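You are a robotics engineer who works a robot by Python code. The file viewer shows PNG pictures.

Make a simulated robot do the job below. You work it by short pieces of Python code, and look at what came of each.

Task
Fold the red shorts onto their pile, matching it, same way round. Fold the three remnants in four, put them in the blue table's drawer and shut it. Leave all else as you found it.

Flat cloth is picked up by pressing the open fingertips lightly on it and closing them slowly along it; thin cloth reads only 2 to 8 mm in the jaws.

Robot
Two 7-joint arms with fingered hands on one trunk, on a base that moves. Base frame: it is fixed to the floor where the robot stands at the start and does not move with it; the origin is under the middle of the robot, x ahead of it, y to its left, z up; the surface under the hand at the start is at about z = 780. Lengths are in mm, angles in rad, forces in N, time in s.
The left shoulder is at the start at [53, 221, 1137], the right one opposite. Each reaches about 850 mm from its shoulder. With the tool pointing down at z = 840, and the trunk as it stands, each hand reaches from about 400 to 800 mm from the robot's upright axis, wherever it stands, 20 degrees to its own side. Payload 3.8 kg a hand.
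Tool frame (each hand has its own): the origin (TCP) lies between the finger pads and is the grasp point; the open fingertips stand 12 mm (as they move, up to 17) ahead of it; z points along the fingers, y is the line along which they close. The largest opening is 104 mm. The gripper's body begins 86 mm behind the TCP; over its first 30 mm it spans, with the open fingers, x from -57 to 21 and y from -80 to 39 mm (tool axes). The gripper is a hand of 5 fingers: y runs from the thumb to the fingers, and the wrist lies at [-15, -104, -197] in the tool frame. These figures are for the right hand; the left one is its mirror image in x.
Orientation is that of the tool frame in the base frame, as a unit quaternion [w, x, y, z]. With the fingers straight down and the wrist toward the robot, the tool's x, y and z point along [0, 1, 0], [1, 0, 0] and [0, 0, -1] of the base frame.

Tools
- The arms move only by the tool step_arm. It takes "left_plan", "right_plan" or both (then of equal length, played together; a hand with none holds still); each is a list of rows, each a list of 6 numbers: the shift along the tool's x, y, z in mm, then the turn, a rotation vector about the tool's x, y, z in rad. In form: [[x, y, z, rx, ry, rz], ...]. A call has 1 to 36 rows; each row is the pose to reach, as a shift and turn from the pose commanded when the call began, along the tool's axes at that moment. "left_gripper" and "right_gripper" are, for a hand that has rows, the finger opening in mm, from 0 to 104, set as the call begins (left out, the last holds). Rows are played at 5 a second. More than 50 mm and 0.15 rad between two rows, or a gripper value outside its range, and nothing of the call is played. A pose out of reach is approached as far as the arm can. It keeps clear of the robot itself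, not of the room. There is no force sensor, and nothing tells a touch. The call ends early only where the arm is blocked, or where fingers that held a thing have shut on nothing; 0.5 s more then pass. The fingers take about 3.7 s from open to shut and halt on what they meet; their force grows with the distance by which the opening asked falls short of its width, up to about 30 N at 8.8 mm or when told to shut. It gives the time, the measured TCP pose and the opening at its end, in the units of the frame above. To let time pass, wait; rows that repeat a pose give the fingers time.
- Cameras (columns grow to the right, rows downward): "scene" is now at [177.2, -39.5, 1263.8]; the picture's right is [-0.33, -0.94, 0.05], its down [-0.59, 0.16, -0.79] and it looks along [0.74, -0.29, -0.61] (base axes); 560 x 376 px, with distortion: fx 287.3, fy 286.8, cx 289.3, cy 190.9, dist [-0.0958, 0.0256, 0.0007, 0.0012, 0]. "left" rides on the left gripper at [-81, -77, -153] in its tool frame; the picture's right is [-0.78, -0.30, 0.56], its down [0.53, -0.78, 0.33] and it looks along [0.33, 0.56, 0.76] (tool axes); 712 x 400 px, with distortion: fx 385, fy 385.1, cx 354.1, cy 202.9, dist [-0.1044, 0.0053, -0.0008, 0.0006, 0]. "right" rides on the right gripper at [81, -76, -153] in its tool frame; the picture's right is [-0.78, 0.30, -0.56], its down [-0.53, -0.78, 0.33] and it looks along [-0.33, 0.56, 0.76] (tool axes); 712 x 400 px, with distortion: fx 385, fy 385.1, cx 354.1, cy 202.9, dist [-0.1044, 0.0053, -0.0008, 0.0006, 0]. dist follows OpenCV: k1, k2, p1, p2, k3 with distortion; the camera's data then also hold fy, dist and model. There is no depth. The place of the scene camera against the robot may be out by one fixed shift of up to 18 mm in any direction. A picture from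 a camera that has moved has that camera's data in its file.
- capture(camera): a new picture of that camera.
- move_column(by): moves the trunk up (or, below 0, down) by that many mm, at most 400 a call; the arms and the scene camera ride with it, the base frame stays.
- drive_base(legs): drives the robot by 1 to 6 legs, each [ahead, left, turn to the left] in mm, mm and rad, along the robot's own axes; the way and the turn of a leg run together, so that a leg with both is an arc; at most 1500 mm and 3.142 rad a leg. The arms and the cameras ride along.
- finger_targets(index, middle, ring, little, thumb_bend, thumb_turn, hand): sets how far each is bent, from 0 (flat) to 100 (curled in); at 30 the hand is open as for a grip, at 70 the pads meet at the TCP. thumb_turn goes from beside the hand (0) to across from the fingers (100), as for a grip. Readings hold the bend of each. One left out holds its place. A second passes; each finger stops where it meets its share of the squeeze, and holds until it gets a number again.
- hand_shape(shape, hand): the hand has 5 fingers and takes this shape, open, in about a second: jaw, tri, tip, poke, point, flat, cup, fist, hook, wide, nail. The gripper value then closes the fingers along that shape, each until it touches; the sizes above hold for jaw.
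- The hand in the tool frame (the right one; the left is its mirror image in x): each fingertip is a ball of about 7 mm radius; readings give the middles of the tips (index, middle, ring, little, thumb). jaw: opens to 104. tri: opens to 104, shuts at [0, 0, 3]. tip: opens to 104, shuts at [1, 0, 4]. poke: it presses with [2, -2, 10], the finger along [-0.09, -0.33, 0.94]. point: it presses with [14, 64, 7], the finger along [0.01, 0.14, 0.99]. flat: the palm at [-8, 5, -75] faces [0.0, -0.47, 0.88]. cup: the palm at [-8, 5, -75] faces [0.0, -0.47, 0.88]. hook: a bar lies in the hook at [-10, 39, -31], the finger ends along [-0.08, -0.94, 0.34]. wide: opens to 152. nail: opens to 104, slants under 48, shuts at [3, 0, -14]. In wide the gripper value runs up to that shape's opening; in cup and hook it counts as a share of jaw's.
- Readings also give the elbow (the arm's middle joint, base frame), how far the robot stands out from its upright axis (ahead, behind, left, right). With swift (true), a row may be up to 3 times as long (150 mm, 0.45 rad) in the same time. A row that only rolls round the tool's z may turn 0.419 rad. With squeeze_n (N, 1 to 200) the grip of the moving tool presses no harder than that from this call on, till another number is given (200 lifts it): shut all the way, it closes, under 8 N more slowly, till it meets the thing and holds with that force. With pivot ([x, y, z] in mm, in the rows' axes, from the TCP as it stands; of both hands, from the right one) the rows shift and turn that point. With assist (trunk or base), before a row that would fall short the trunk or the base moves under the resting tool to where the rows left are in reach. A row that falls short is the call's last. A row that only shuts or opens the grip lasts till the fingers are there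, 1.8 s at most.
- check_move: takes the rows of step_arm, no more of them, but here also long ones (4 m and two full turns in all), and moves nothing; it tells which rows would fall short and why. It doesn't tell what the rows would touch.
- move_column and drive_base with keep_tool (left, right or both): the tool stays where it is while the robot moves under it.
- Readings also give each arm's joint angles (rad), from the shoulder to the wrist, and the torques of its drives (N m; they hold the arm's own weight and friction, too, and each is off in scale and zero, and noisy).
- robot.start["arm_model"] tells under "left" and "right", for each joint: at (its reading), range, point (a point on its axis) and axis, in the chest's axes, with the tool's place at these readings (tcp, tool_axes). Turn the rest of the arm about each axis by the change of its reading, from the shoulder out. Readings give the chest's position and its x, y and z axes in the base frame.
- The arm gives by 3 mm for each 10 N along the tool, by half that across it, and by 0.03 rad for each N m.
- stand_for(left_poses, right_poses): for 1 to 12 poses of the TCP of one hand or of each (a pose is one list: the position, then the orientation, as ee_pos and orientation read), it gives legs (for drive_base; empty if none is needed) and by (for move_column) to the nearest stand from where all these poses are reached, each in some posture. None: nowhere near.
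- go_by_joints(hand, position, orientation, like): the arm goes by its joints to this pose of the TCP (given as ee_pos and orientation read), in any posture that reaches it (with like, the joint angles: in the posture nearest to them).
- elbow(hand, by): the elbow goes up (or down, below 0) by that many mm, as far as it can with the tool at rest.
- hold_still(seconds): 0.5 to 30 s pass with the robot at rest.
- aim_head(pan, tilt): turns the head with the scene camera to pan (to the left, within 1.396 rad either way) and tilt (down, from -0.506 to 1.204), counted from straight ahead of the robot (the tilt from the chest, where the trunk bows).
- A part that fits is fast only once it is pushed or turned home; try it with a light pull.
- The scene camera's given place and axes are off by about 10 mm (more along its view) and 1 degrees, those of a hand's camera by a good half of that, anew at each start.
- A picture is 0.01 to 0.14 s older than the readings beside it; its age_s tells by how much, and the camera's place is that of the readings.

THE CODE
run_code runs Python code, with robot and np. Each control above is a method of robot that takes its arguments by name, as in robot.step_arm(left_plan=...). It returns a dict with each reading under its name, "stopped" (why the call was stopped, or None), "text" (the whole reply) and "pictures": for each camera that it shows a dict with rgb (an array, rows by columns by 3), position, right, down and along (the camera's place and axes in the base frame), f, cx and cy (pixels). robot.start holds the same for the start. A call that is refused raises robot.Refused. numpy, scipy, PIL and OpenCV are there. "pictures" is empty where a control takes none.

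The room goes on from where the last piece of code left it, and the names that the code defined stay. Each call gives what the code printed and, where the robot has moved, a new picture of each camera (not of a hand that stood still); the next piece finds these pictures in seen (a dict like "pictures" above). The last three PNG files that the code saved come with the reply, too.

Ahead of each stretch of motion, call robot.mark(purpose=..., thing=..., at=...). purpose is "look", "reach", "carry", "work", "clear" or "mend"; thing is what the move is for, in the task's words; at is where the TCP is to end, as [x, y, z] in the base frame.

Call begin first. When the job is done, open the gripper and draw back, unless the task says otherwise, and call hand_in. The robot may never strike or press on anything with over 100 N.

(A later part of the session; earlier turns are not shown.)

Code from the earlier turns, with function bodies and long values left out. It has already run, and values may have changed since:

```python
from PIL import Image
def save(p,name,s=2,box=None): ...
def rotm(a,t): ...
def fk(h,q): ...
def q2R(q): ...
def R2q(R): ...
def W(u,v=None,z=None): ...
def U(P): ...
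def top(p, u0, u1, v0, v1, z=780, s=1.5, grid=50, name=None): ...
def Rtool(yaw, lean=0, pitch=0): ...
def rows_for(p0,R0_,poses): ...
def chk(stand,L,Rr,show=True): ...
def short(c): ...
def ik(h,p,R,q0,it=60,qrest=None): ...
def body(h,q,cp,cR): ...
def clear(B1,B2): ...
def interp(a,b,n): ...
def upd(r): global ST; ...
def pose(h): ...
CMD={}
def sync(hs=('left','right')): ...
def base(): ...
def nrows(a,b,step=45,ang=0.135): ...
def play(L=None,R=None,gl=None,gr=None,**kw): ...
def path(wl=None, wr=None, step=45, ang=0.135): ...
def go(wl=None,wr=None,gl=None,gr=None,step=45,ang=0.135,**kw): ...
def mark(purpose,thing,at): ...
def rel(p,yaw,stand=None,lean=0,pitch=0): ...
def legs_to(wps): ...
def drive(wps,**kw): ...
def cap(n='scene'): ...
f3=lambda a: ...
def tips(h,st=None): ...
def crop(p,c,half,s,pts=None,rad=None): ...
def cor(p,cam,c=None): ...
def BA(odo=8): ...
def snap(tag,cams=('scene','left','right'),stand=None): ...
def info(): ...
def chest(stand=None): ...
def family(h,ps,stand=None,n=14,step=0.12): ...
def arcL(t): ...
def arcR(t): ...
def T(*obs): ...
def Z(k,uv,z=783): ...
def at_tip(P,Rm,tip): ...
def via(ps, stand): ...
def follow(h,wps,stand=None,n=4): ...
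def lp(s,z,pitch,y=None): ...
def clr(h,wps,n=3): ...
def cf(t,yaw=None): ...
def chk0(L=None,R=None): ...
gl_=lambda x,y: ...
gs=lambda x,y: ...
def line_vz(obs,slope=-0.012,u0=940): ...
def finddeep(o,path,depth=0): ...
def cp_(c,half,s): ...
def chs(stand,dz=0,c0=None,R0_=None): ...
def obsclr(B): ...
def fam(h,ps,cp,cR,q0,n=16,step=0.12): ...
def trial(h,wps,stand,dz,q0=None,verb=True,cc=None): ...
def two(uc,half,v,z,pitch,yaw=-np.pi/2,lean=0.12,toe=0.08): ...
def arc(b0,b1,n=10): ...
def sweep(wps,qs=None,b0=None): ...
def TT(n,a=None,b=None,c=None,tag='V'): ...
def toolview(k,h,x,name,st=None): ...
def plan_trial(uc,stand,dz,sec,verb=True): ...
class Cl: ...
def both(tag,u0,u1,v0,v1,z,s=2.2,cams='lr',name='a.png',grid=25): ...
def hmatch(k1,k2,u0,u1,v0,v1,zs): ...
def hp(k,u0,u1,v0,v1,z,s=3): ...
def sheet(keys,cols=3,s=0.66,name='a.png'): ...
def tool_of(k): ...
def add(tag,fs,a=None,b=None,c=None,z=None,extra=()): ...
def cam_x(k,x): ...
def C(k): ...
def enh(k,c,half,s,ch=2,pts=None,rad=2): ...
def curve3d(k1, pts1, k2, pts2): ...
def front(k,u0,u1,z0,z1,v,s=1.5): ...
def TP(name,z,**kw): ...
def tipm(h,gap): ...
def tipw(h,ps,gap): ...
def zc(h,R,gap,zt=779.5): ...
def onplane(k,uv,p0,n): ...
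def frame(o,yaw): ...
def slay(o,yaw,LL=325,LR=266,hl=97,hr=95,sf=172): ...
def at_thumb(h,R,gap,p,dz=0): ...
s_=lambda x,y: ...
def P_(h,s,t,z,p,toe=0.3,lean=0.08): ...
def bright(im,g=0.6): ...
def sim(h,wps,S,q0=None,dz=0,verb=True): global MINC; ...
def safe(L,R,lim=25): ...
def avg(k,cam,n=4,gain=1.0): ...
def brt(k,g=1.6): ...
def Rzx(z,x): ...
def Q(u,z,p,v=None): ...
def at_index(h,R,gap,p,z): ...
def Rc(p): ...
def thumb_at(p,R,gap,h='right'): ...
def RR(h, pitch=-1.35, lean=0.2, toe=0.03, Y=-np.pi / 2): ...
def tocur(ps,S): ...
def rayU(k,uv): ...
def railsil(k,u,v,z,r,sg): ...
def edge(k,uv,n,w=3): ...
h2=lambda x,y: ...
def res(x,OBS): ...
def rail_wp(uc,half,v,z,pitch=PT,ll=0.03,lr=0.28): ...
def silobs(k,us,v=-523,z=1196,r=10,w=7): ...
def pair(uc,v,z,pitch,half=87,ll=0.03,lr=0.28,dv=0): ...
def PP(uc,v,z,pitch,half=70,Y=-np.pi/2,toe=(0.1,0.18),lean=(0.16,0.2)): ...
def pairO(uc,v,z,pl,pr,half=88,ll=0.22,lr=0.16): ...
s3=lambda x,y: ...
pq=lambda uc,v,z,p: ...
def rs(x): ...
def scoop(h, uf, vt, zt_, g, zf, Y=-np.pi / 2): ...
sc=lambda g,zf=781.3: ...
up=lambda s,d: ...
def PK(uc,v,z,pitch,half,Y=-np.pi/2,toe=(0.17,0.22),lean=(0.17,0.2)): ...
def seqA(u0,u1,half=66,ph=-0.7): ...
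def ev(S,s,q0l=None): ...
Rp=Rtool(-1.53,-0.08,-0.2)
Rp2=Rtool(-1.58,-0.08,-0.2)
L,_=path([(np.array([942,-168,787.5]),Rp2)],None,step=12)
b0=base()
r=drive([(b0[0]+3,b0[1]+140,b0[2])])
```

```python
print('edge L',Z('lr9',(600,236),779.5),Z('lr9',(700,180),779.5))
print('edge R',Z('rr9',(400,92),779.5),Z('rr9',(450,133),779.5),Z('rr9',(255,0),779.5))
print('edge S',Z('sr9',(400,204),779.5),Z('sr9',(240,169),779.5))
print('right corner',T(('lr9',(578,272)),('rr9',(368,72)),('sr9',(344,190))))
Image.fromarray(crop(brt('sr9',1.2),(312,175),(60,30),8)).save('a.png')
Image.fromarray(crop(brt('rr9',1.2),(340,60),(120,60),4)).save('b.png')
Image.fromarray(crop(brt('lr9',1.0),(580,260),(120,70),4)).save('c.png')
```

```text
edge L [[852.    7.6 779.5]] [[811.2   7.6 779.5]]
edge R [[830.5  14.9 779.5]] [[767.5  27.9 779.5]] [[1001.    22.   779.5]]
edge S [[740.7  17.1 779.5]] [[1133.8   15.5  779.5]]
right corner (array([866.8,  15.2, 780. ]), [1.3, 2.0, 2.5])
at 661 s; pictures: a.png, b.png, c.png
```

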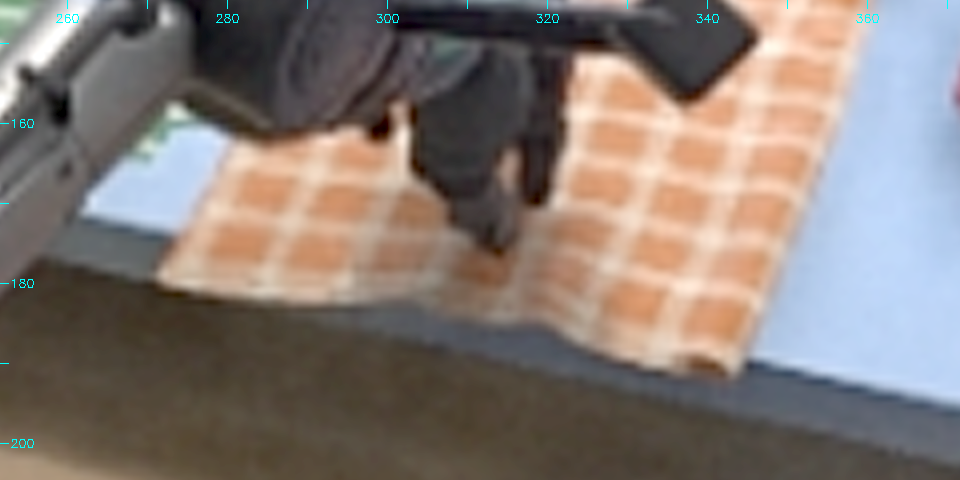

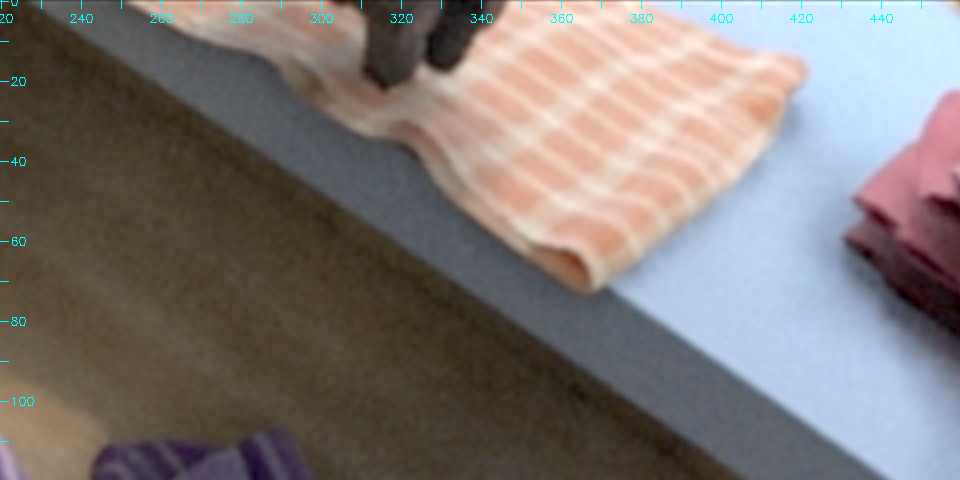

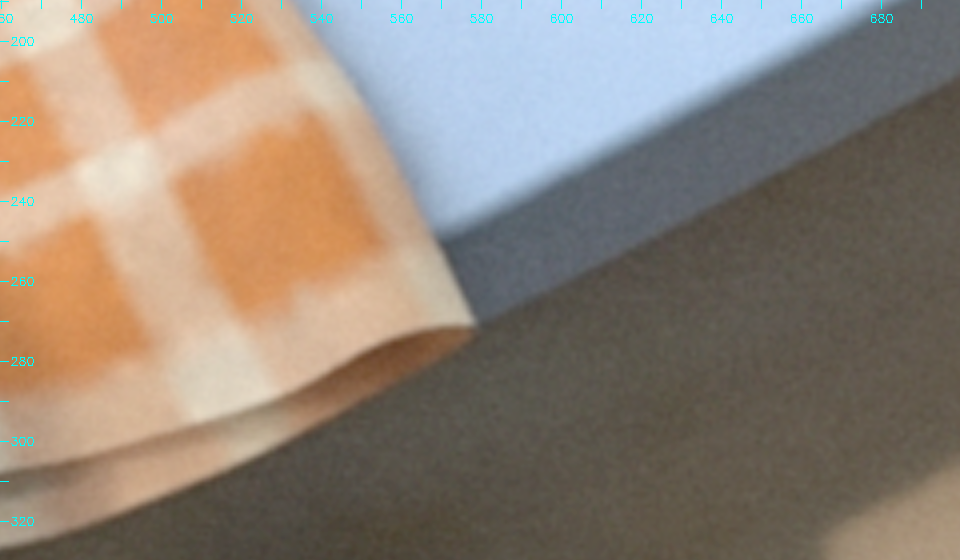

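```python
def camgap(pp):
    l=pp[0][0]+pp[0][1]@np.array([-81,-77,-153.]);r=pp[1][0]+pp[1][1]@np.array([81,-76,-153.]);return np.round(l-r),round(float(np.linalg.norm(l-r)))
for p in(-0.85,-0.33,-0.14): print(p,camgap(PK(852,60,800,p,55.5)),camgap(PP(965,60,800,p,64,toe=(0.03,0.25),lean=(0.14,0.19))))
def PO(uc,v,z,pitch,half=64): return PP(uc,v,z,pitch,half,toe=(0.03,0.25),lean=(0.14,0.19))
for g,v,z in[(50,0,777),(28,8,782),(6,16,788)]:
    pp=PO(965,v,z,-0.85)
    print(g);print(np.round(tipw('left',pp[0],g)[[0,1,2,4]]).tolist());print(np.round(tipw('right',pp[1],g)[[0,1,2,4]]).tolist())
def seqA(u0,u1,half=64,ph=-0.7):
    return [PO(u0,70,800,-0.8,half),PO(u0,0,777,-0.85,half),PO(u0,16,788,-0.85,half),PO((u0+u1)/2,100,900,-0.8,half),PO(u1,185,935,ph,half),PO(u1,185,900,ph,half),PO(u1,15,800,-0.5,half),PO(u1,70,760,-0.5,half),PO(u1,120,699,-0.33,half)]
s=seqA(965,1060)
sim('left',[w[0] for w in s],None);sim('right',[w[1] for w in s],None)
```

```text
-0.85 (array([35., -1., -3.]), 35) (array([ 31., -10.,  -4.]), 32)
-0.33 (array([45.,  0., -2.]), 45) (array([43., -7., -3.]), 44)
-0.14 (array([43.,  0., -2.]), 43) (array([43., -7., -3.]), 44)
50
[[1026.0, -25.0, 799.0], [1042.0, -25.0, 797.0], [1059.0, -23.0, 798.0], [1026.0, 19.0, 751.0]]
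[[908.0, -24.0, 799.0], [892.0, -27.0, 796.0], [876.0, -29.0, 796.0], [901.0, 20.0, 751.0]]
28
[[1025.0, -9.0, 796.0], [1041.0, -10.0, 794.0], [1058.0, -8.0, 794.0], [1027.0, 20.0, 764.0]]
[[908.0, -8.0, 796.0], [892.0, -12.0, 793.0], [875.0, -14.0, 793.0], [901.0, 21.0, 764.0]]
6
[[1024.0, 6.0, 794.0], [1041.0, 6.0, 792.0], [1057.0, 8.0, 792.0], [1028.0, 21.0, 778.0]]
[[908.0, 7.0, 794.0], [892.0, 3.0, 791.0], [875.0, 2.0, 791.0], [902.0, 21.0, 778.0]]
  l [1029.   70.  800.] e 0 elb [1089.  611.  871.] wall 217 lever 252 axis 276 low 787 [ 0.17  0.43 -0.22  1.7  -0.01 -0.19  0.58]
  l [1029.    0.  777.] e 0 elb [1062.  542.  874.] wall 244 lever 271 axis 266 low 761 [ 0.41  0.31 -0.27  1.32 -0.05 -0.01  0.55]
  l [1029.   16.  788.] e 0 elb [1068.  560.  871.] wall 238 lever 265 axis 266 low 772 [ 0.35  0.33 -0.25  1.43 -0.04 -0.06  0.55]
  l [1076.  100.  900.] e 0 elb [1164.  635.  919.] wall 142 lever 174 axis 349 low 847 [ 0.11  0.74 -0.11  1.99  0.19 -0.37  0.69]
  l [1124.  185.  935.] e 0 elb [1218.  715. 1007.] wall 88 lever 133 axis 406 low 930 [-0.43  1.04  0.38  2.23  0.46 -0.36  0.76]
  l [1124.  185.  900.] e 0 elb [1207.  716.  989.] wall 99 lever 138 axis 395 low 895 [-0.39  0.98  0.27  2.17  0.39 -0.3   0.74]
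  l [1124.   15.  800.] e 0 elb [1194.  522.  983.] wall 112 lever 133 axis 397 low 800 [ 0.77  0.87 -0.8   1.36  0.75 -0.28  0.46]
  l [1124.   70.  760.] e 0 elb [1198.  572.  964.] wall 108 lever 154 axis 390 low 760 [ 0.49  0.91 -0.62  1.5   0.56 -0.23  0.57]
  l [1124.  120.  699.] e 0 elb [1208.  583.  975.] wall 98 lever 172 axis 398 low 696 [ 0.47  0.98 -0.75  1.5   0.66 -0.26  0.55]
  r [901.  70. 800.] e 0 elb [516. 373. 926.] wall 420 lever 396 axis 291 low 787 [ 0.88  0.23 -1.39  1.44 -0.74 -1.03  1.85]
  r [901.  -0. 777.] e 0 elb [557. 361. 939.] wall 419 lever 406 axis 277 low 761 [ 0.96  0.1  -1.39  1.05 -0.88 -0.86  2.09]
  r [901.  16. 788.] e 0 elb [544. 363. 936.] wall 419 lever 402 axis 282 low 772 [ 0.94  0.14 -1.38  1.17 -0.84 -0.91  2.02]
  r [948. 100. 900.] e 0 elb [546. 358. 941.] wall 372 lever 327 axis 285 low 869 [ 0.96  0.14 -1.33  1.62 -0.58 -1.21  1.59]
  r [996. 185. 935.] e 0 elb [595. 369. 939.] wall 326 lever 288 axis 245 low 867 [ 0.94 -0.03 -1.34  1.72 -0.5  -1.45  1.43]
  r [996. 185. 900.] e 0 elb [590. 376. 931.] wall 326 lever 289 axis 241 low 859 [ 0.91 -0.01 -1.38  1.67 -0.54 -1.4   1.5 ]
  r [996.  15. 800.] e 0 elb [636. 354. 977.] wall 328 lever 294 axis 249 low 799 [ 1.08 -0.17 -1.25  0.86 -0.27 -0.79  1.52]
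  r [996.  70. 760.] e 0 elb [619. 372. 945.] wall 328 lever 307 axis 238 low 759 [ 0.96 -0.11 -1.31  1.02 -0.39 -0.88  1.61]
  r [996. 120. 699.] e 0 elb [619. 389. 929.] wall 327 lever 323 axis 223 low 695 [ 0.88 -0.12 -1.33  1.01 -0.27 -0.88  1.54]
at 661 s; pictures: none, as the robot has not moved
```

```python
HO=66
p,Rm=pose('left');print(p)
L,_=path([(np.array([959,-15,787.5]),Rm),(np.array([959,-15,812.]),Rm)],None,step=[7,14])
# the right hand comes forward meanwhile
Rr=interp(CMD['right'],(np.array([840,150,815.]),PO(965,0,0,-0.6,HO)[1][1]),len(L))
safe(L,Rr);play(L,Rr,gr=50)
mark('reach','orange remnant',[965,0,777])
w2=[PO(965,50,812,-0.7,HO),PO(965,62,780,-0.85,HO)]
L,R=path([w[0] for w in w2],[w[1] for w in w2],step=[35,20]);safe(L,R);play(L,R,gl=50,gr=50)
snap('s0');save(brt('ls0',1.2),'a.png',1.5);save(brt('rs0',1.2),'b.png',1.5);Image.fromarray(crop(brt('ss0',1.2),(305,180),(80,50),6)).save('c.png')
```

```text
[946.23 -28.16 792.  ]
left wall,lever,err [239. 245.   0.]
left at [959.  -14.7 811.6] err [ 0.   0.3 -0.4] rot 0.003 gap 3.2 elbow [1067.  442.  935.]
right at [840.2 149.6 815.4] err [ 0.2 -0.4  0.4] rot 0.008 gap 49.3 elbow [434. 389. 933.]
left wall,lever,err [198. 233.   0.]
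left at [1030.8   61.8  780. ] err [-0.2 -0.2  0. ] rot 0.007 gap 46.4 elbow [1068.  606.  862.]
right at [899.5  62.  779.6] err [ 0.5 -0.  -0.4] rot 0.003 gap 49.3 elbow [527. 379. 919.]
at 664 s; pictures: scene, right, left, a.png, b.png, c.png
```

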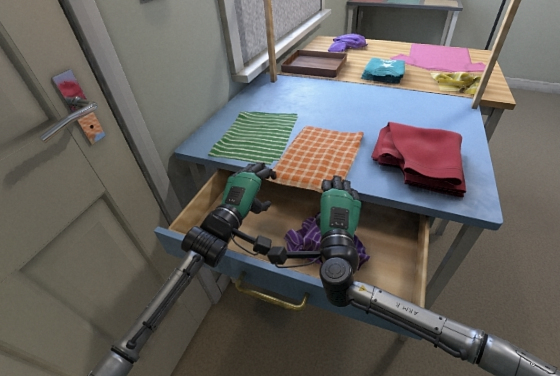

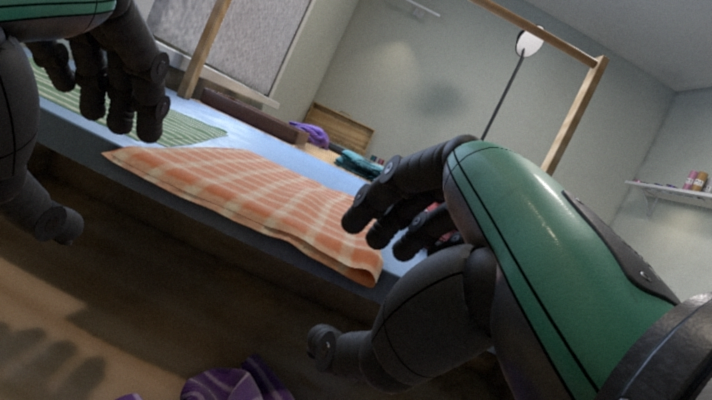

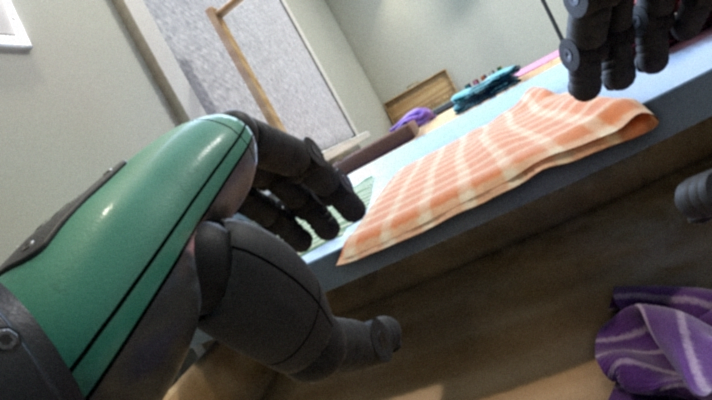

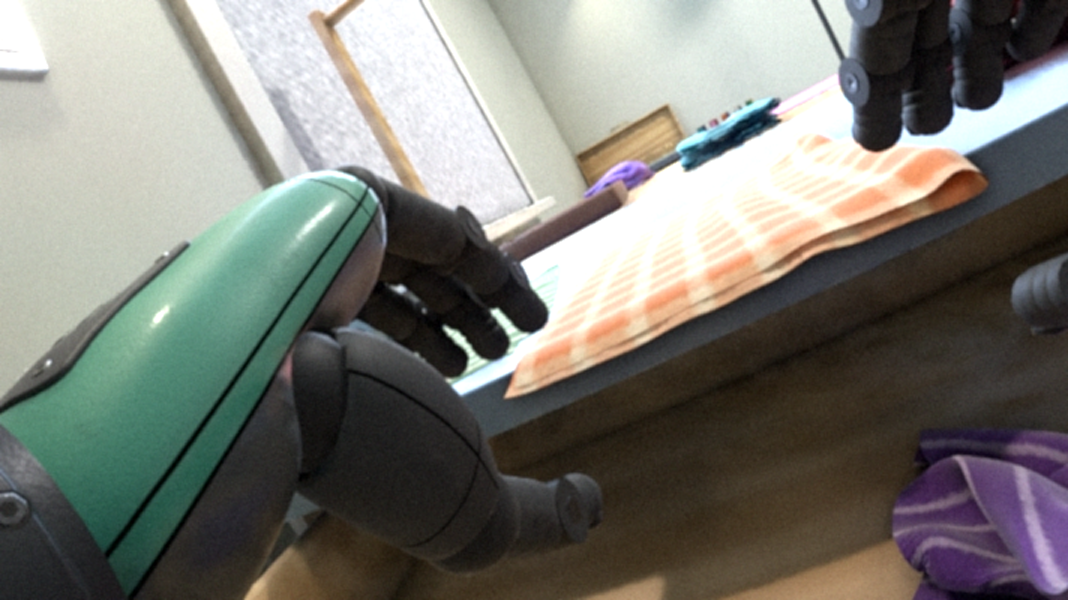

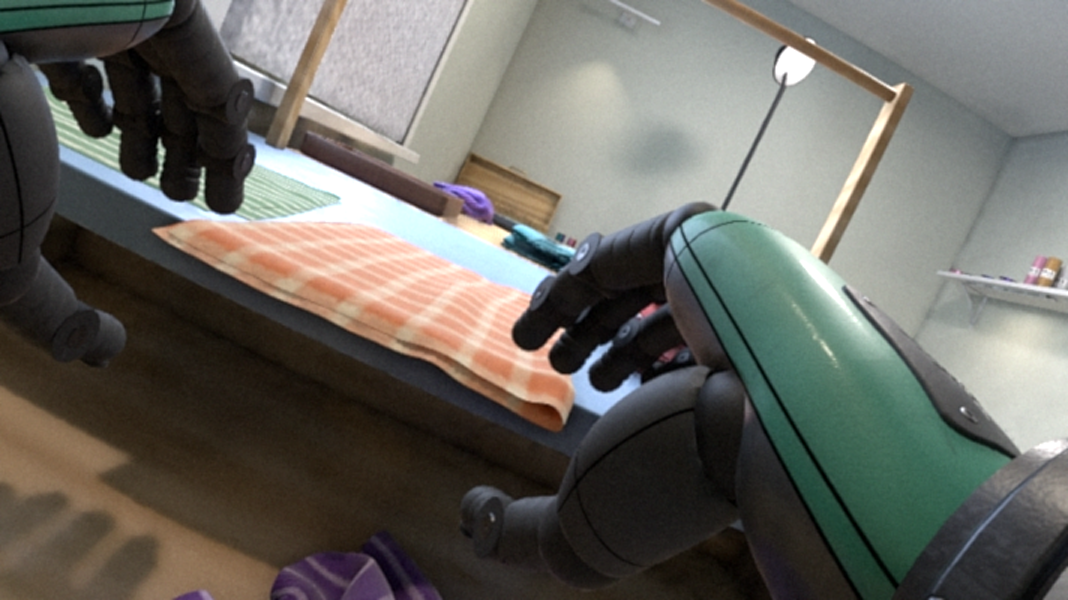

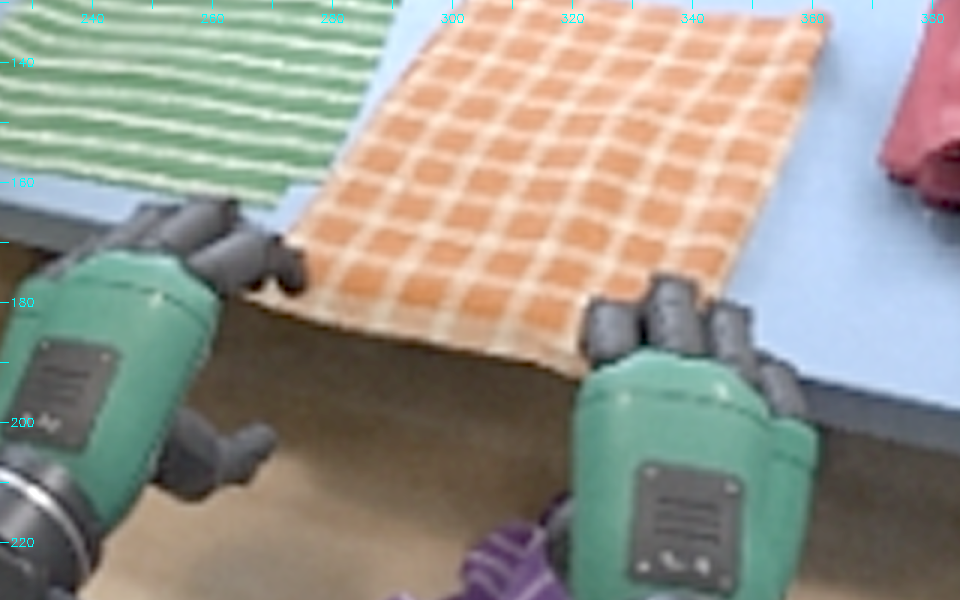

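```python
print('left corner',T(('ls0',(336.5,265)),('rs0',(102,153))),T(('ls0',(336.5,265)),('rs0',(102,153)),('ss0',(265.5,180))))
print('right corner',T(('ls0',(658,123)),('rs0',(375,285))))
print('thumbs',np.round(U(tips('left')[4])),np.round(U(tips('right')[4])))
print('edge',Z('ls0',(320,258),779.5),Z('ls0',(700,77),779.5),Z('rs0',(398,276),779.5),Z('rs0',(60,120),779.5))
Image.fromarray(crop(brt('rs0',1.2),(330,260),(90,50),5)).save('a.png');Image.fromarray(crop(brt('ls0',1.0),(620,120),(90,50),5)).save('b.png')
```

```text
left corner (array([1055.1,   28.1,  773.8]), [1.4, 1.4]) (array([1055.2,   29.3,  774.1]), [1.4, 1.7, 1.3])
right corner (array([879.7,  33.7, 772.5]), [0.5, 0.5])
thumbs [1027.   82.  754.] [900.  82. 753.]
edge [[1069.3   13.2  779.5]] [[844.7  17.1 779.5]] [[867.2  22.9 779.5]] [[1085.6   29.9  779.5]]
at 664 s; pictures: a.png, b.png
```

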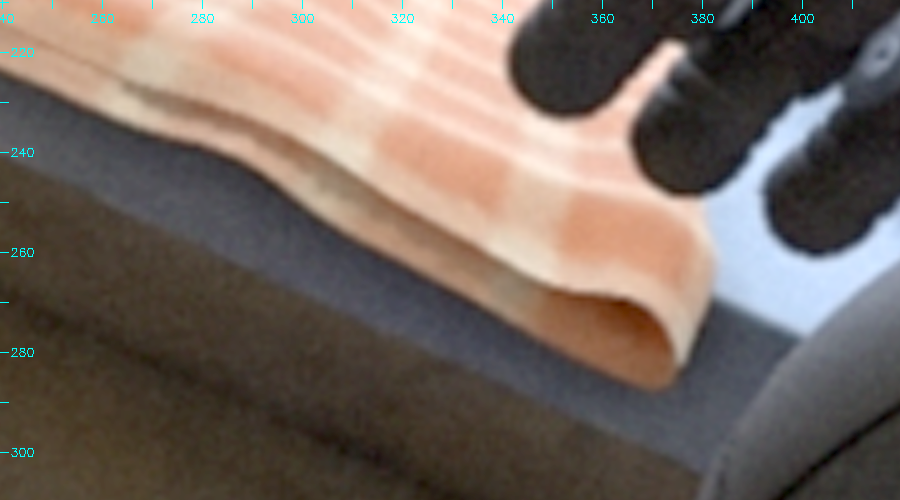

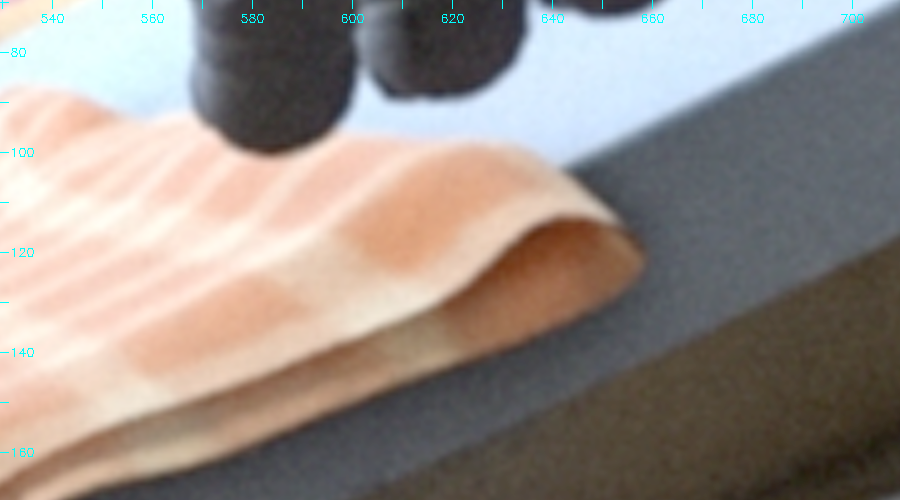

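```python
UO=968
w2=[PO(UO,-1,777,-0.85,HO)]
L,R=path([w[0] for w in w2],[w[1] for w in w2],step=16);safe(L,R);play(L,R,gl=50,gr=50)
def closeseq(uc,half,dv=0):
    g=[44.4,38.8,33.2,27.6,22,16.4,10.8,6,6,6]
    v=np.interp(g,[6,17,28,50],[9,8,5,-1])+dv;z=np.interp(g,[6,17,28,50],[793,790,786,777])
    return [PO(uc,a,b,-0.85,half) for a,b in zip(v,z)]
cs=closeseq(UO,HO)
play([c[0] for c in cs],[c[1] for c in cs],gl=0,gr=0,squeeze_n=14);info()
snap('s1');save(brt('ls1',1.2),'a.png',1.5);save(brt('rs1',1.2),'b.png',1.5)
```

```text
left wall,lever,err [237. 267.   0.]
left at [1033.8   -1.5  776.9] err [-0.2 -0.5 -0.1] rot 0.006 gap 46.4 elbow [1065.  541.  876.]
right at [901.3  -1.7 776.6] err [-0.7 -0.7 -0.4] rot 0.002 gap 49.3 elbow [559. 361. 939.]
left at [1033.9    8.8  792.8] err [-0.1 -0.2 -0.2] rot 0.007 gap 0.0 elbow [1070.  553.  874.]
right at [901.8   8.4 792.6] err [-0.2 -0.6 -0.4] rot 0.002 gap 0.0 elbow [547. 362. 937.]
left tq [11.76, 1.4, 3.88, 6.4, -0.09, 0.92, 0.06] bend [69.0, 71.0, 72.0, 72.0, 70.0, 100.0] tipz [787.  782.3 781.8 788.9 776.2]
right tq [14.48, -2.99, 4.83, 4.74, -0.93, -0.27, 0.01] bend [69.0, 71.0, 72.0, 72.0, 70.0, 100.0] tipz [786.1 781.9 779.3 788.2 775.8]
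at 669 s; pictures: scene, right, left, a.png, b.png
```

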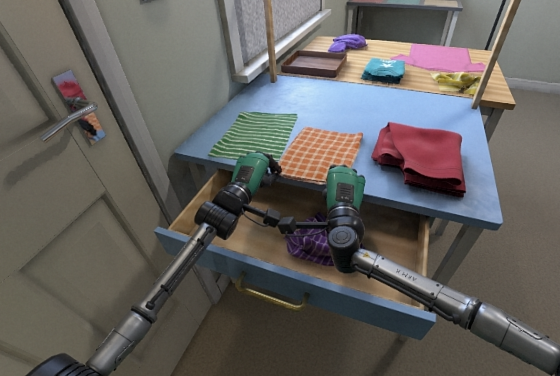

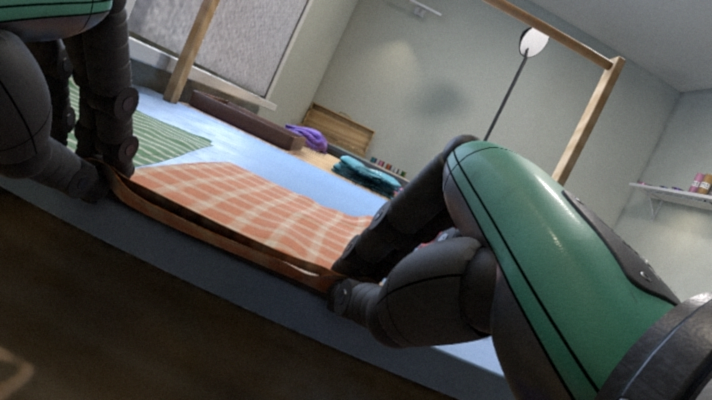

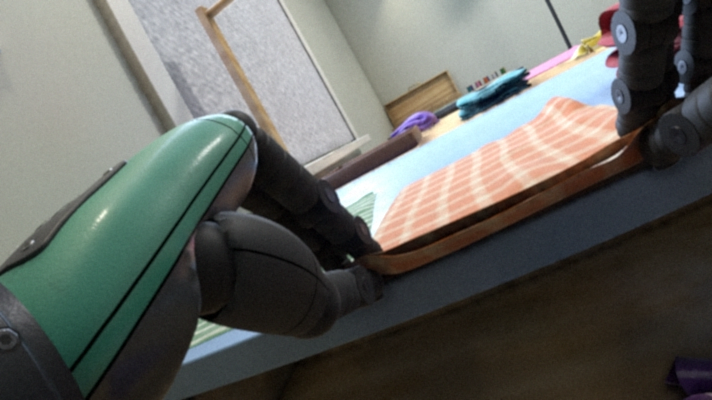

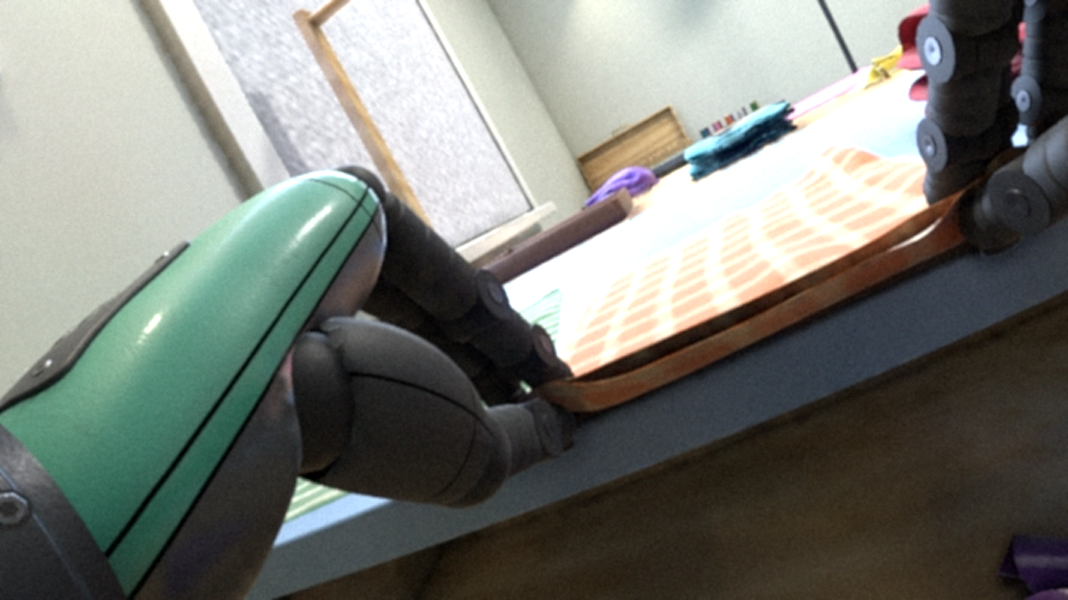

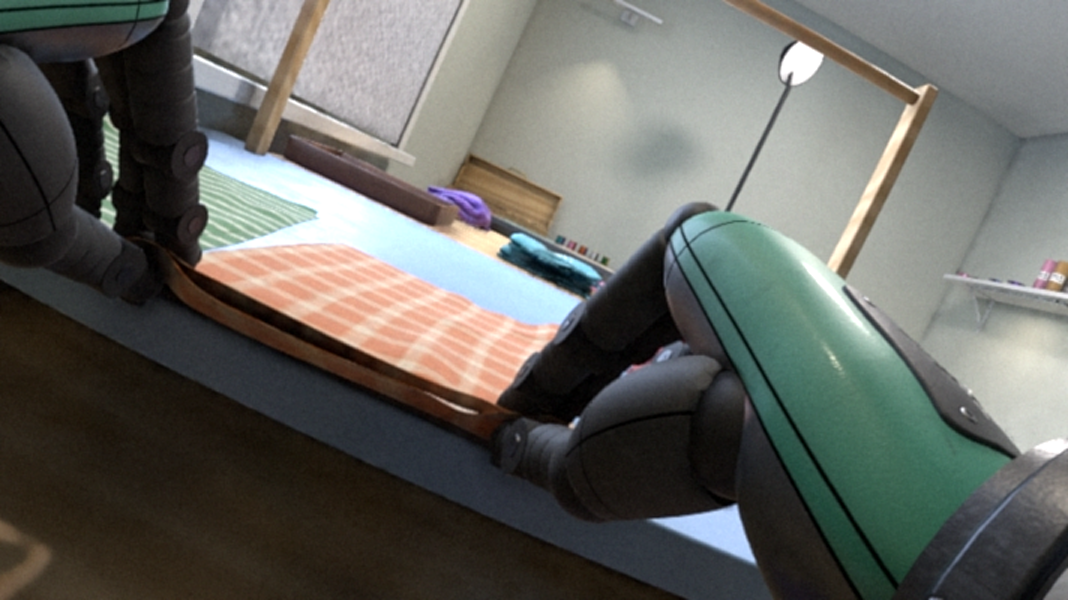

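```python
mark('carry','orange remnant',[1060,185,935])
w2=[PO(UO,20,812,-0.85,HO),PO(UO,45,860,-0.85,HO)]
L,R=path([w[0] for w in w2],[w[1] for w in w2],step=[12,22]);safe(L,R);play(L,R)
snap('s2');Image.fromarray(crop(brt('ls2',1.5),(500,220),(200,130),3)).save('a.png');Image.fromarray(crop(brt('rs2',1.5),(230,260),(200,130),3)).save('b.png')
```

```text
left wall,lever,err [211. 228.   0.]
left at [1033.9   45.1  859.9] err [-0.1  0.1 -0.1] rot 0.005 gap 0.0 elbow [1093.  587.  876.]
right at [902.4  44.8 859.5] err [ 0.4 -0.2 -0.5] rot 0.004 gap 0.0 elbow [517. 359. 940.]
at 670 s; pictures: scene, right, left, a.png, b.png
```

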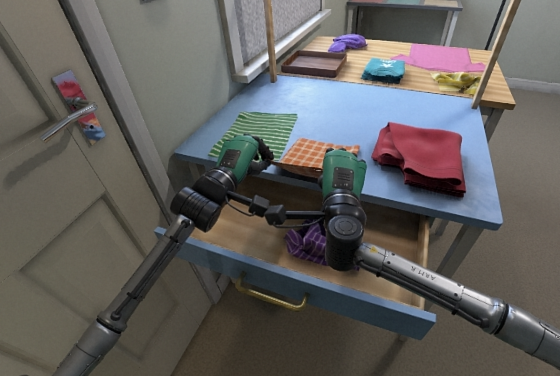

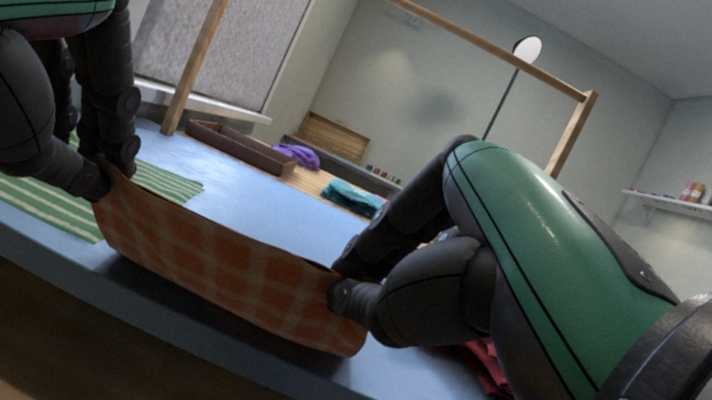

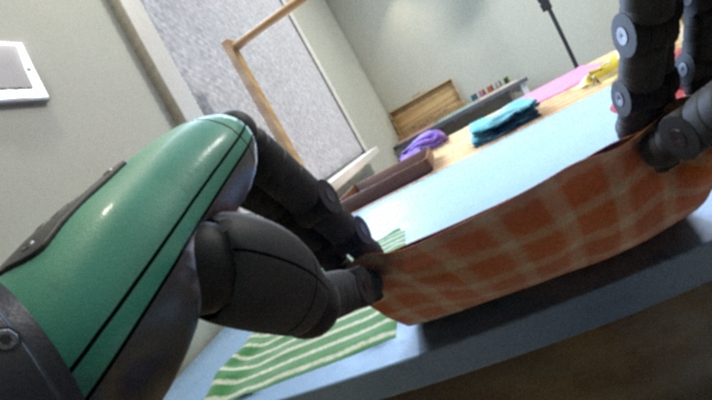

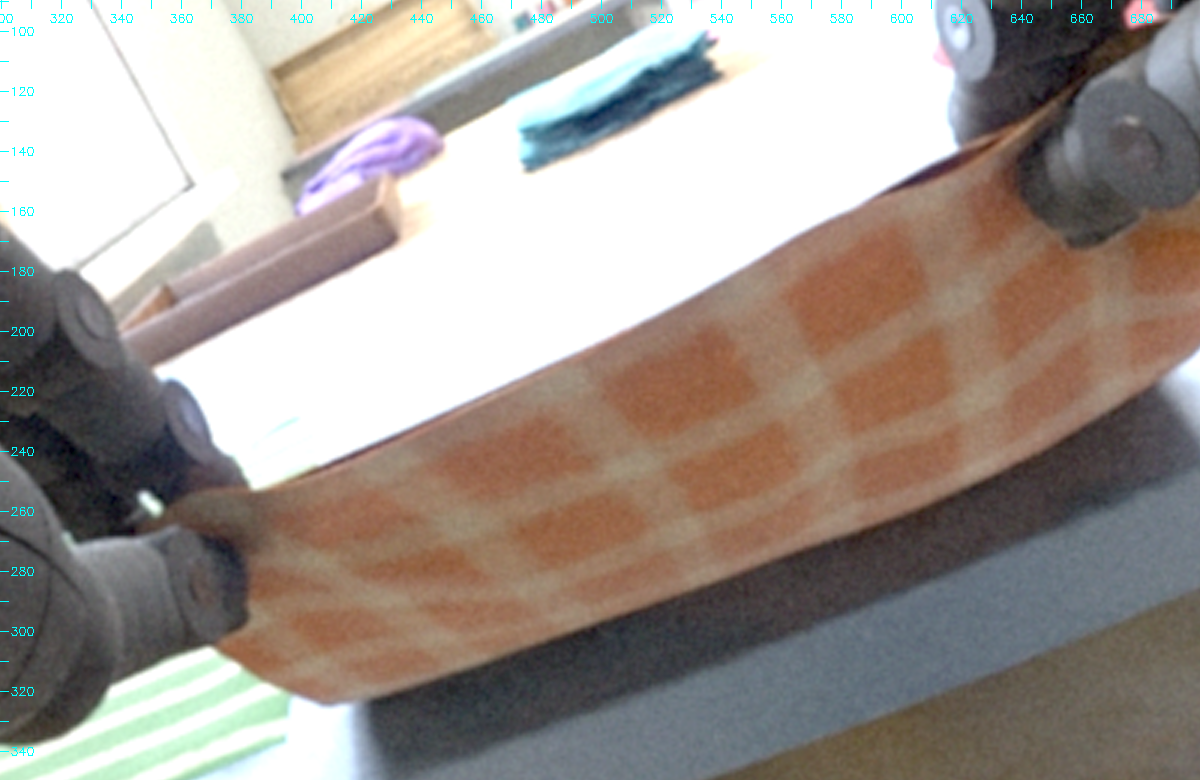

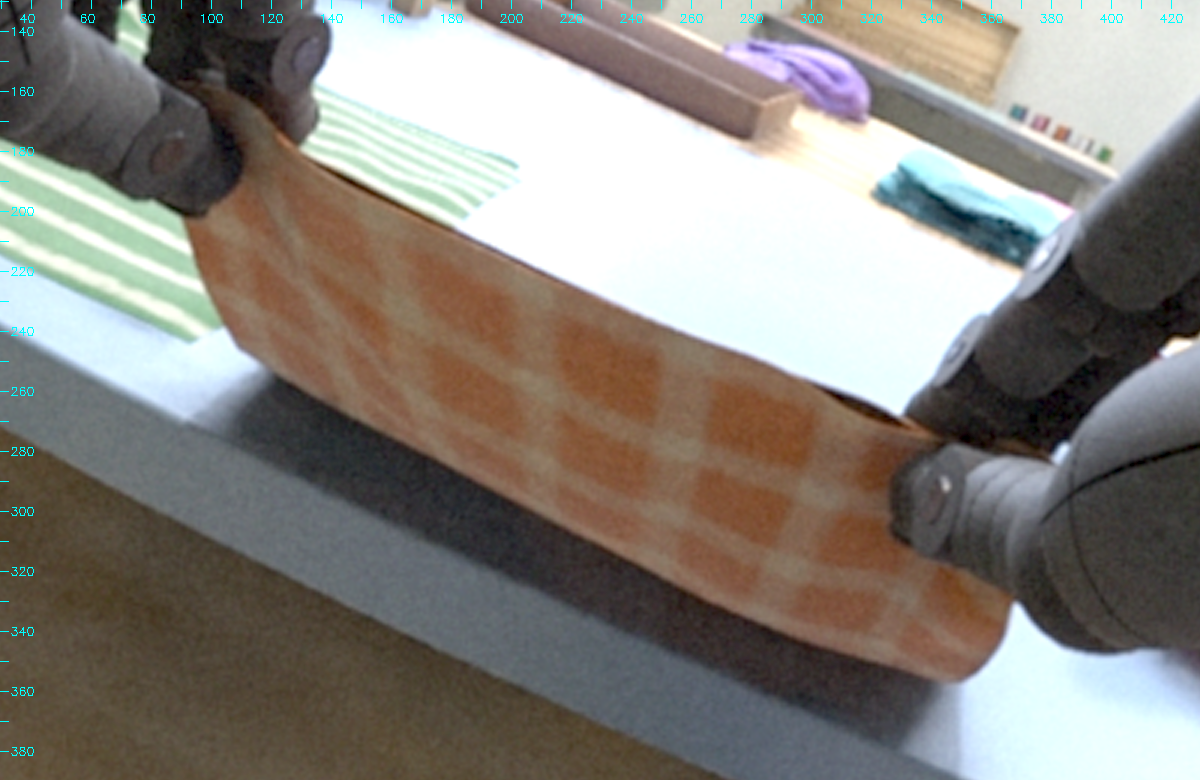

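```python
U1=1062
w2=[PO(UO,55,935,-0.85,HO),PO(UO,85,1000,-0.9,HO),PO(1015,135,985,-0.85,HO),PO(U1,185,935,-0.75,HO)]
sim('left',[w[0] for w in w2],None);sim('right',[w[1] for w in w2],None)
L,R=path([w[0] for w in w2],[w[1] for w in w2],step=[28,24,24,20]);safe(L,R);play(L,R)
snap('s3');save(brt('ss3',1.4),'a.png',2);save(brt('ls3',1.5),'b.png',1.3);save(brt('rs3',1.5),'c.png',1.3)
```

```text
l [1034.   55.  935.] e 0 elb [1117.  582.  889.] wall 189 lever 211 axis 309 low 817 [ 0.3   0.52 -0.18  1.94  0.17 -0.48  0.52]
  l [1034.   85. 1000.] e 0 elb [1130.  592.  895.] wall 176 lever 213 axis 319 low 823 [ 0.26  0.57 -0.1   2.13  0.19 -0.6   0.55]
  l [1081.  135.  985.] e 0 elb [1170.  656.  925.] wall 136 lever 174 axis 354 low 853 [ 0.01  0.75  0.11  2.23  0.38 -0.52  0.57]
  l [1128.  185.  935.] e 0 elb [1195.  721.  974.] wall 111 lever 130 axis 384 low 902 [-0.37  0.9   0.36  2.22  0.58 -0.35  0.53]
  r [902.  55. 935.] e 0 elb [507. 345. 958.] wall 418 lever 370 axis 319 low 886 [ 1.01  0.28 -1.26  1.68 -0.52 -1.13  1.58]
  r [ 902.   85. 1000.] e 0 elb [507. 337. 967.] wall 417 lever 371 axis 311 low 895 [ 1.05  0.28 -1.23  1.85 -0.49 -1.27  1.47]
  r [949. 135. 985.] e 0 elb [551. 345. 957.] wall 371 lever 327 axis 277 low 885 [ 1.03  0.13 -1.3   1.82 -0.52 -1.39  1.45]
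  r [996. 185. 935.] e 0 elb [593. 366. 941.] wall 326 lever 288 axis 244 low 869 [ 0.96 -0.02 -1.38  1.72 -0.54 -1.45  1.48]
left wall,lever,err [111. 130.   0.]
left at [1127.8  184.5  934.5] err [-0.2 -0.5 -0.5] rot 0.003 gap 0.0 elbow [1196.  720.  975.]
right at [996.9 184.7 934.1] err [ 0.9 -0.3 -0.9] rot 0.003 gap 0.0 elbow [593. 363. 944.]
at 674 s; pictures: scene, right, left, a.png, b.png, c.png
```

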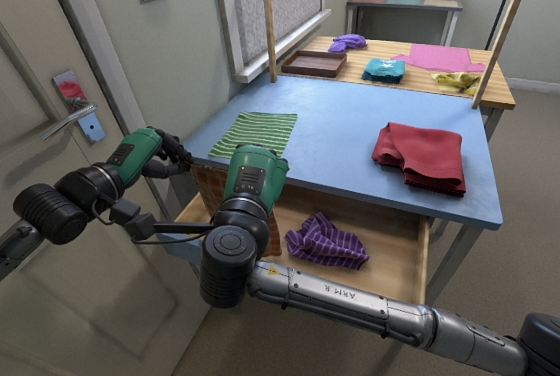

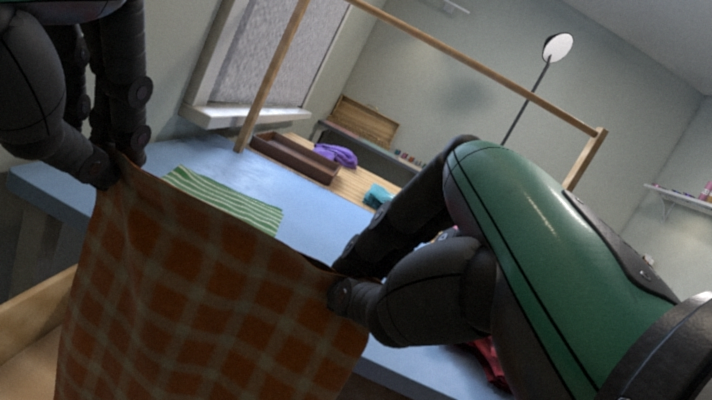

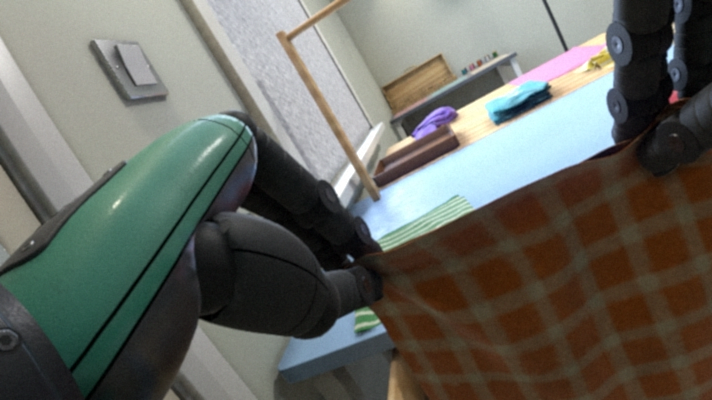

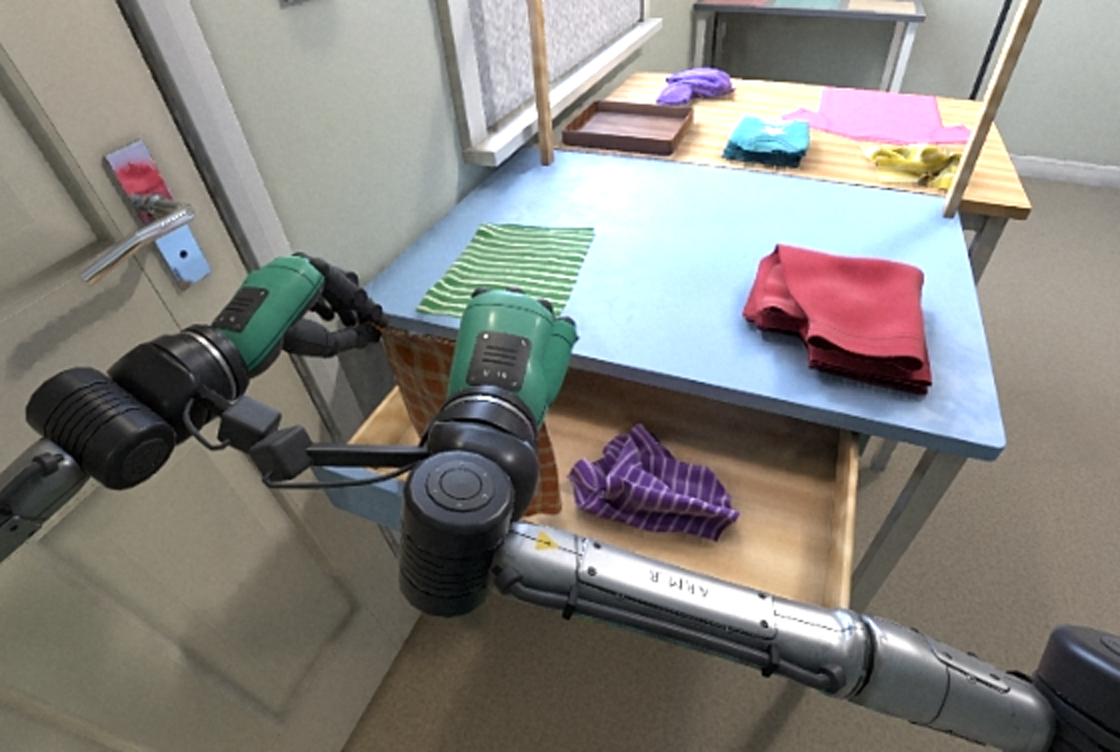

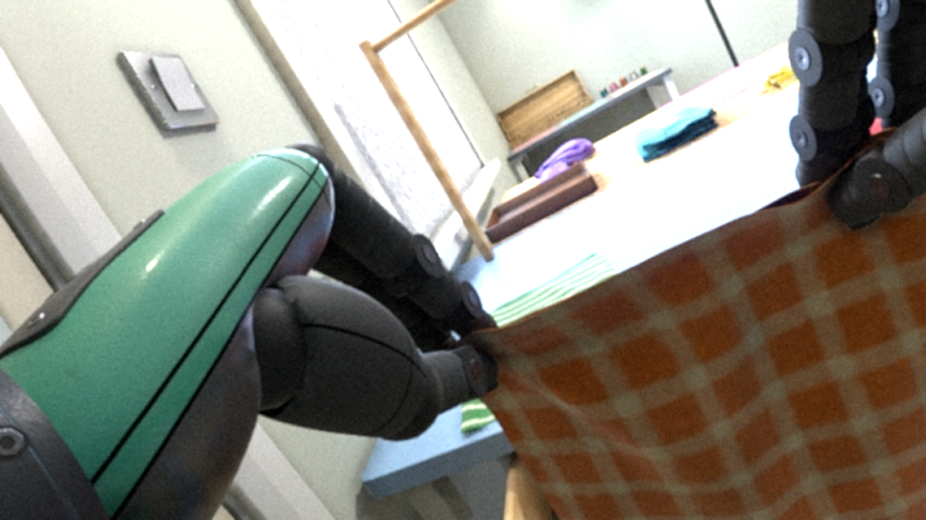

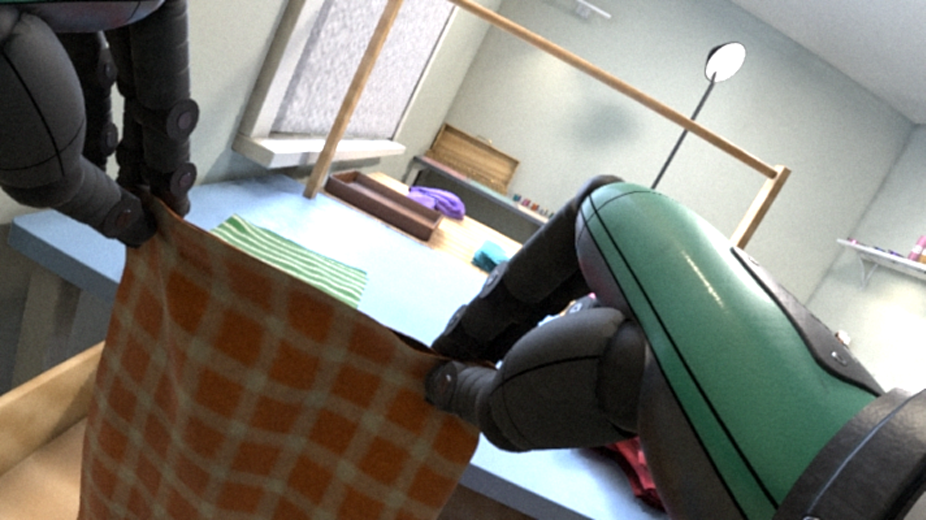

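```python
Image.fromarray(crop(brt('ss3',1.6),(265,235),(50,40),9)).save('a.png')
for z in(672,680,690,700): print(z,Z('ss3',(280.5,256),z))
print(Z('ss3',(285,237),675))
print('panel top',Z('ss3',(175,236),750),Z('ss3',(400,318),750))
```

```text
672 [[972.2 160.  672. ]]
680 [[969.8 164.7 680. ]]
690 [[966.7 170.5 690. ]]
700 [[963.7 176.4 700. ]]
[[981.  107.5 675. ]]
panel top [[1187.  235.  750.]] [[710.6 257.2 750. ]]
at 674 s; pictures: a.png
```

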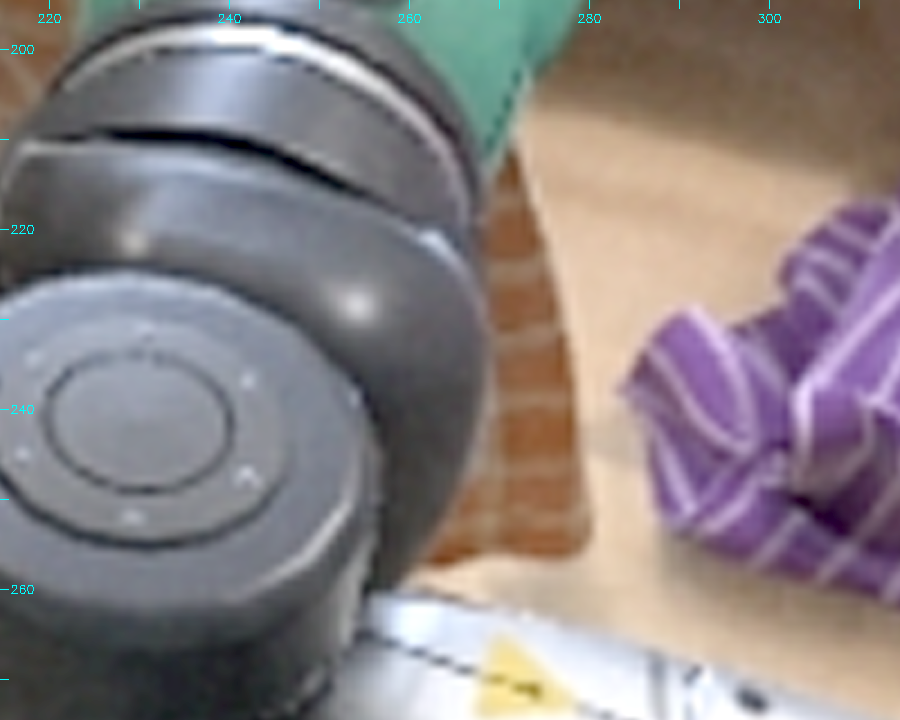

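```python
U1=1082
mark('work','orange remnant',[U1,122,697])
w2=[PO(U1,200,927,-0.75,HO),PO(U1,150,913,-0.7,HO),PO(U1,100,885,-0.55,HO),PO(U1,26,808,-0.33,HO)]
sim('left',[w[0] for w in w2],None);sim('right',[w[1] for w in w2],None)
L,R=path([w[0] for w in w2],[w[1] for w in w2],step=[10,13,15,18]);safe(L,R);play(L,R)
snap('s4');Image.fromarray(crop(brt('ss4',1.6),(255,215),(80,55),6)).save('a.png');save(brt('ls4',1.6),'b.png',1.4);save(brt('rs4',1.6),'c.png',1.4)
```

```text
l [1148.  200.  927.] e 0 elb [1202.  739.  994.] wall 104 lever 111 axis 393 low 918 [-0.51  0.94  0.46  2.2   0.64 -0.25  0.51]
  l [1148.  150.  913.] e 0 elb [1217.  683.  988.] wall 89 lever 107 axis 401 low 908 [-0.19  1.02  0.18  2.05  0.61 -0.31  0.56]
  l [1148.  100.  885.] e 0 elb [1230.  617. 1004.] wall 76 lever 89 axis 416 low 885 [ 0.27  1.1  -0.25  1.83  0.77 -0.41  0.5 ]
  l [1148.   26.  808.] e 0 elb [1190.  516.  981.] wall 116 lever 93 axis 396 low 805 [ 0.77  0.83 -0.63  1.32  1.05 -0.57  0.08]
  r [1016.  200.  927.] e 0 elb [612. 372. 943.] wall 306 lever 273 axis 235 low 871 [ 0.96 -0.09 -1.42  1.65 -0.56 -1.48  1.52]
  r [1016.  150.  913.] e 0 elb [609. 362. 952.] wall 306 lever 262 axis 251 low 880 [ 1.   -0.07 -1.35  1.53 -0.47 -1.34  1.52]
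  r [1016.  100.  885.] e 0 elb [614. 353. 965.] wall 307 lever 260 axis 257 low 884 [ 1.04 -0.09 -1.26  1.35 -0.27 -1.18  1.44]
  r [1016.   26.  808.] e 0 elb [660. 351. 999.] wall 307 lever 266 axis 244 low 804 [ 1.15 -0.25 -1.18  0.77  0.01 -0.82  1.27]
left wall,lever,err [77. 88.  0.]
left at [1148.1   25.2  808.5] err [ 0.1 -0.8  0.5] rot 0.004 gap 0.0 elbow [1188.  515.  979.]
right at [1016.1   25.3  807.9] err [ 0.1 -0.7 -0.1] rot 0.005 gap 0.0 elbow [ 656.  336. 1022.]
at 679 s; pictures: scene, right, left, a.png, b.png, c.png
```

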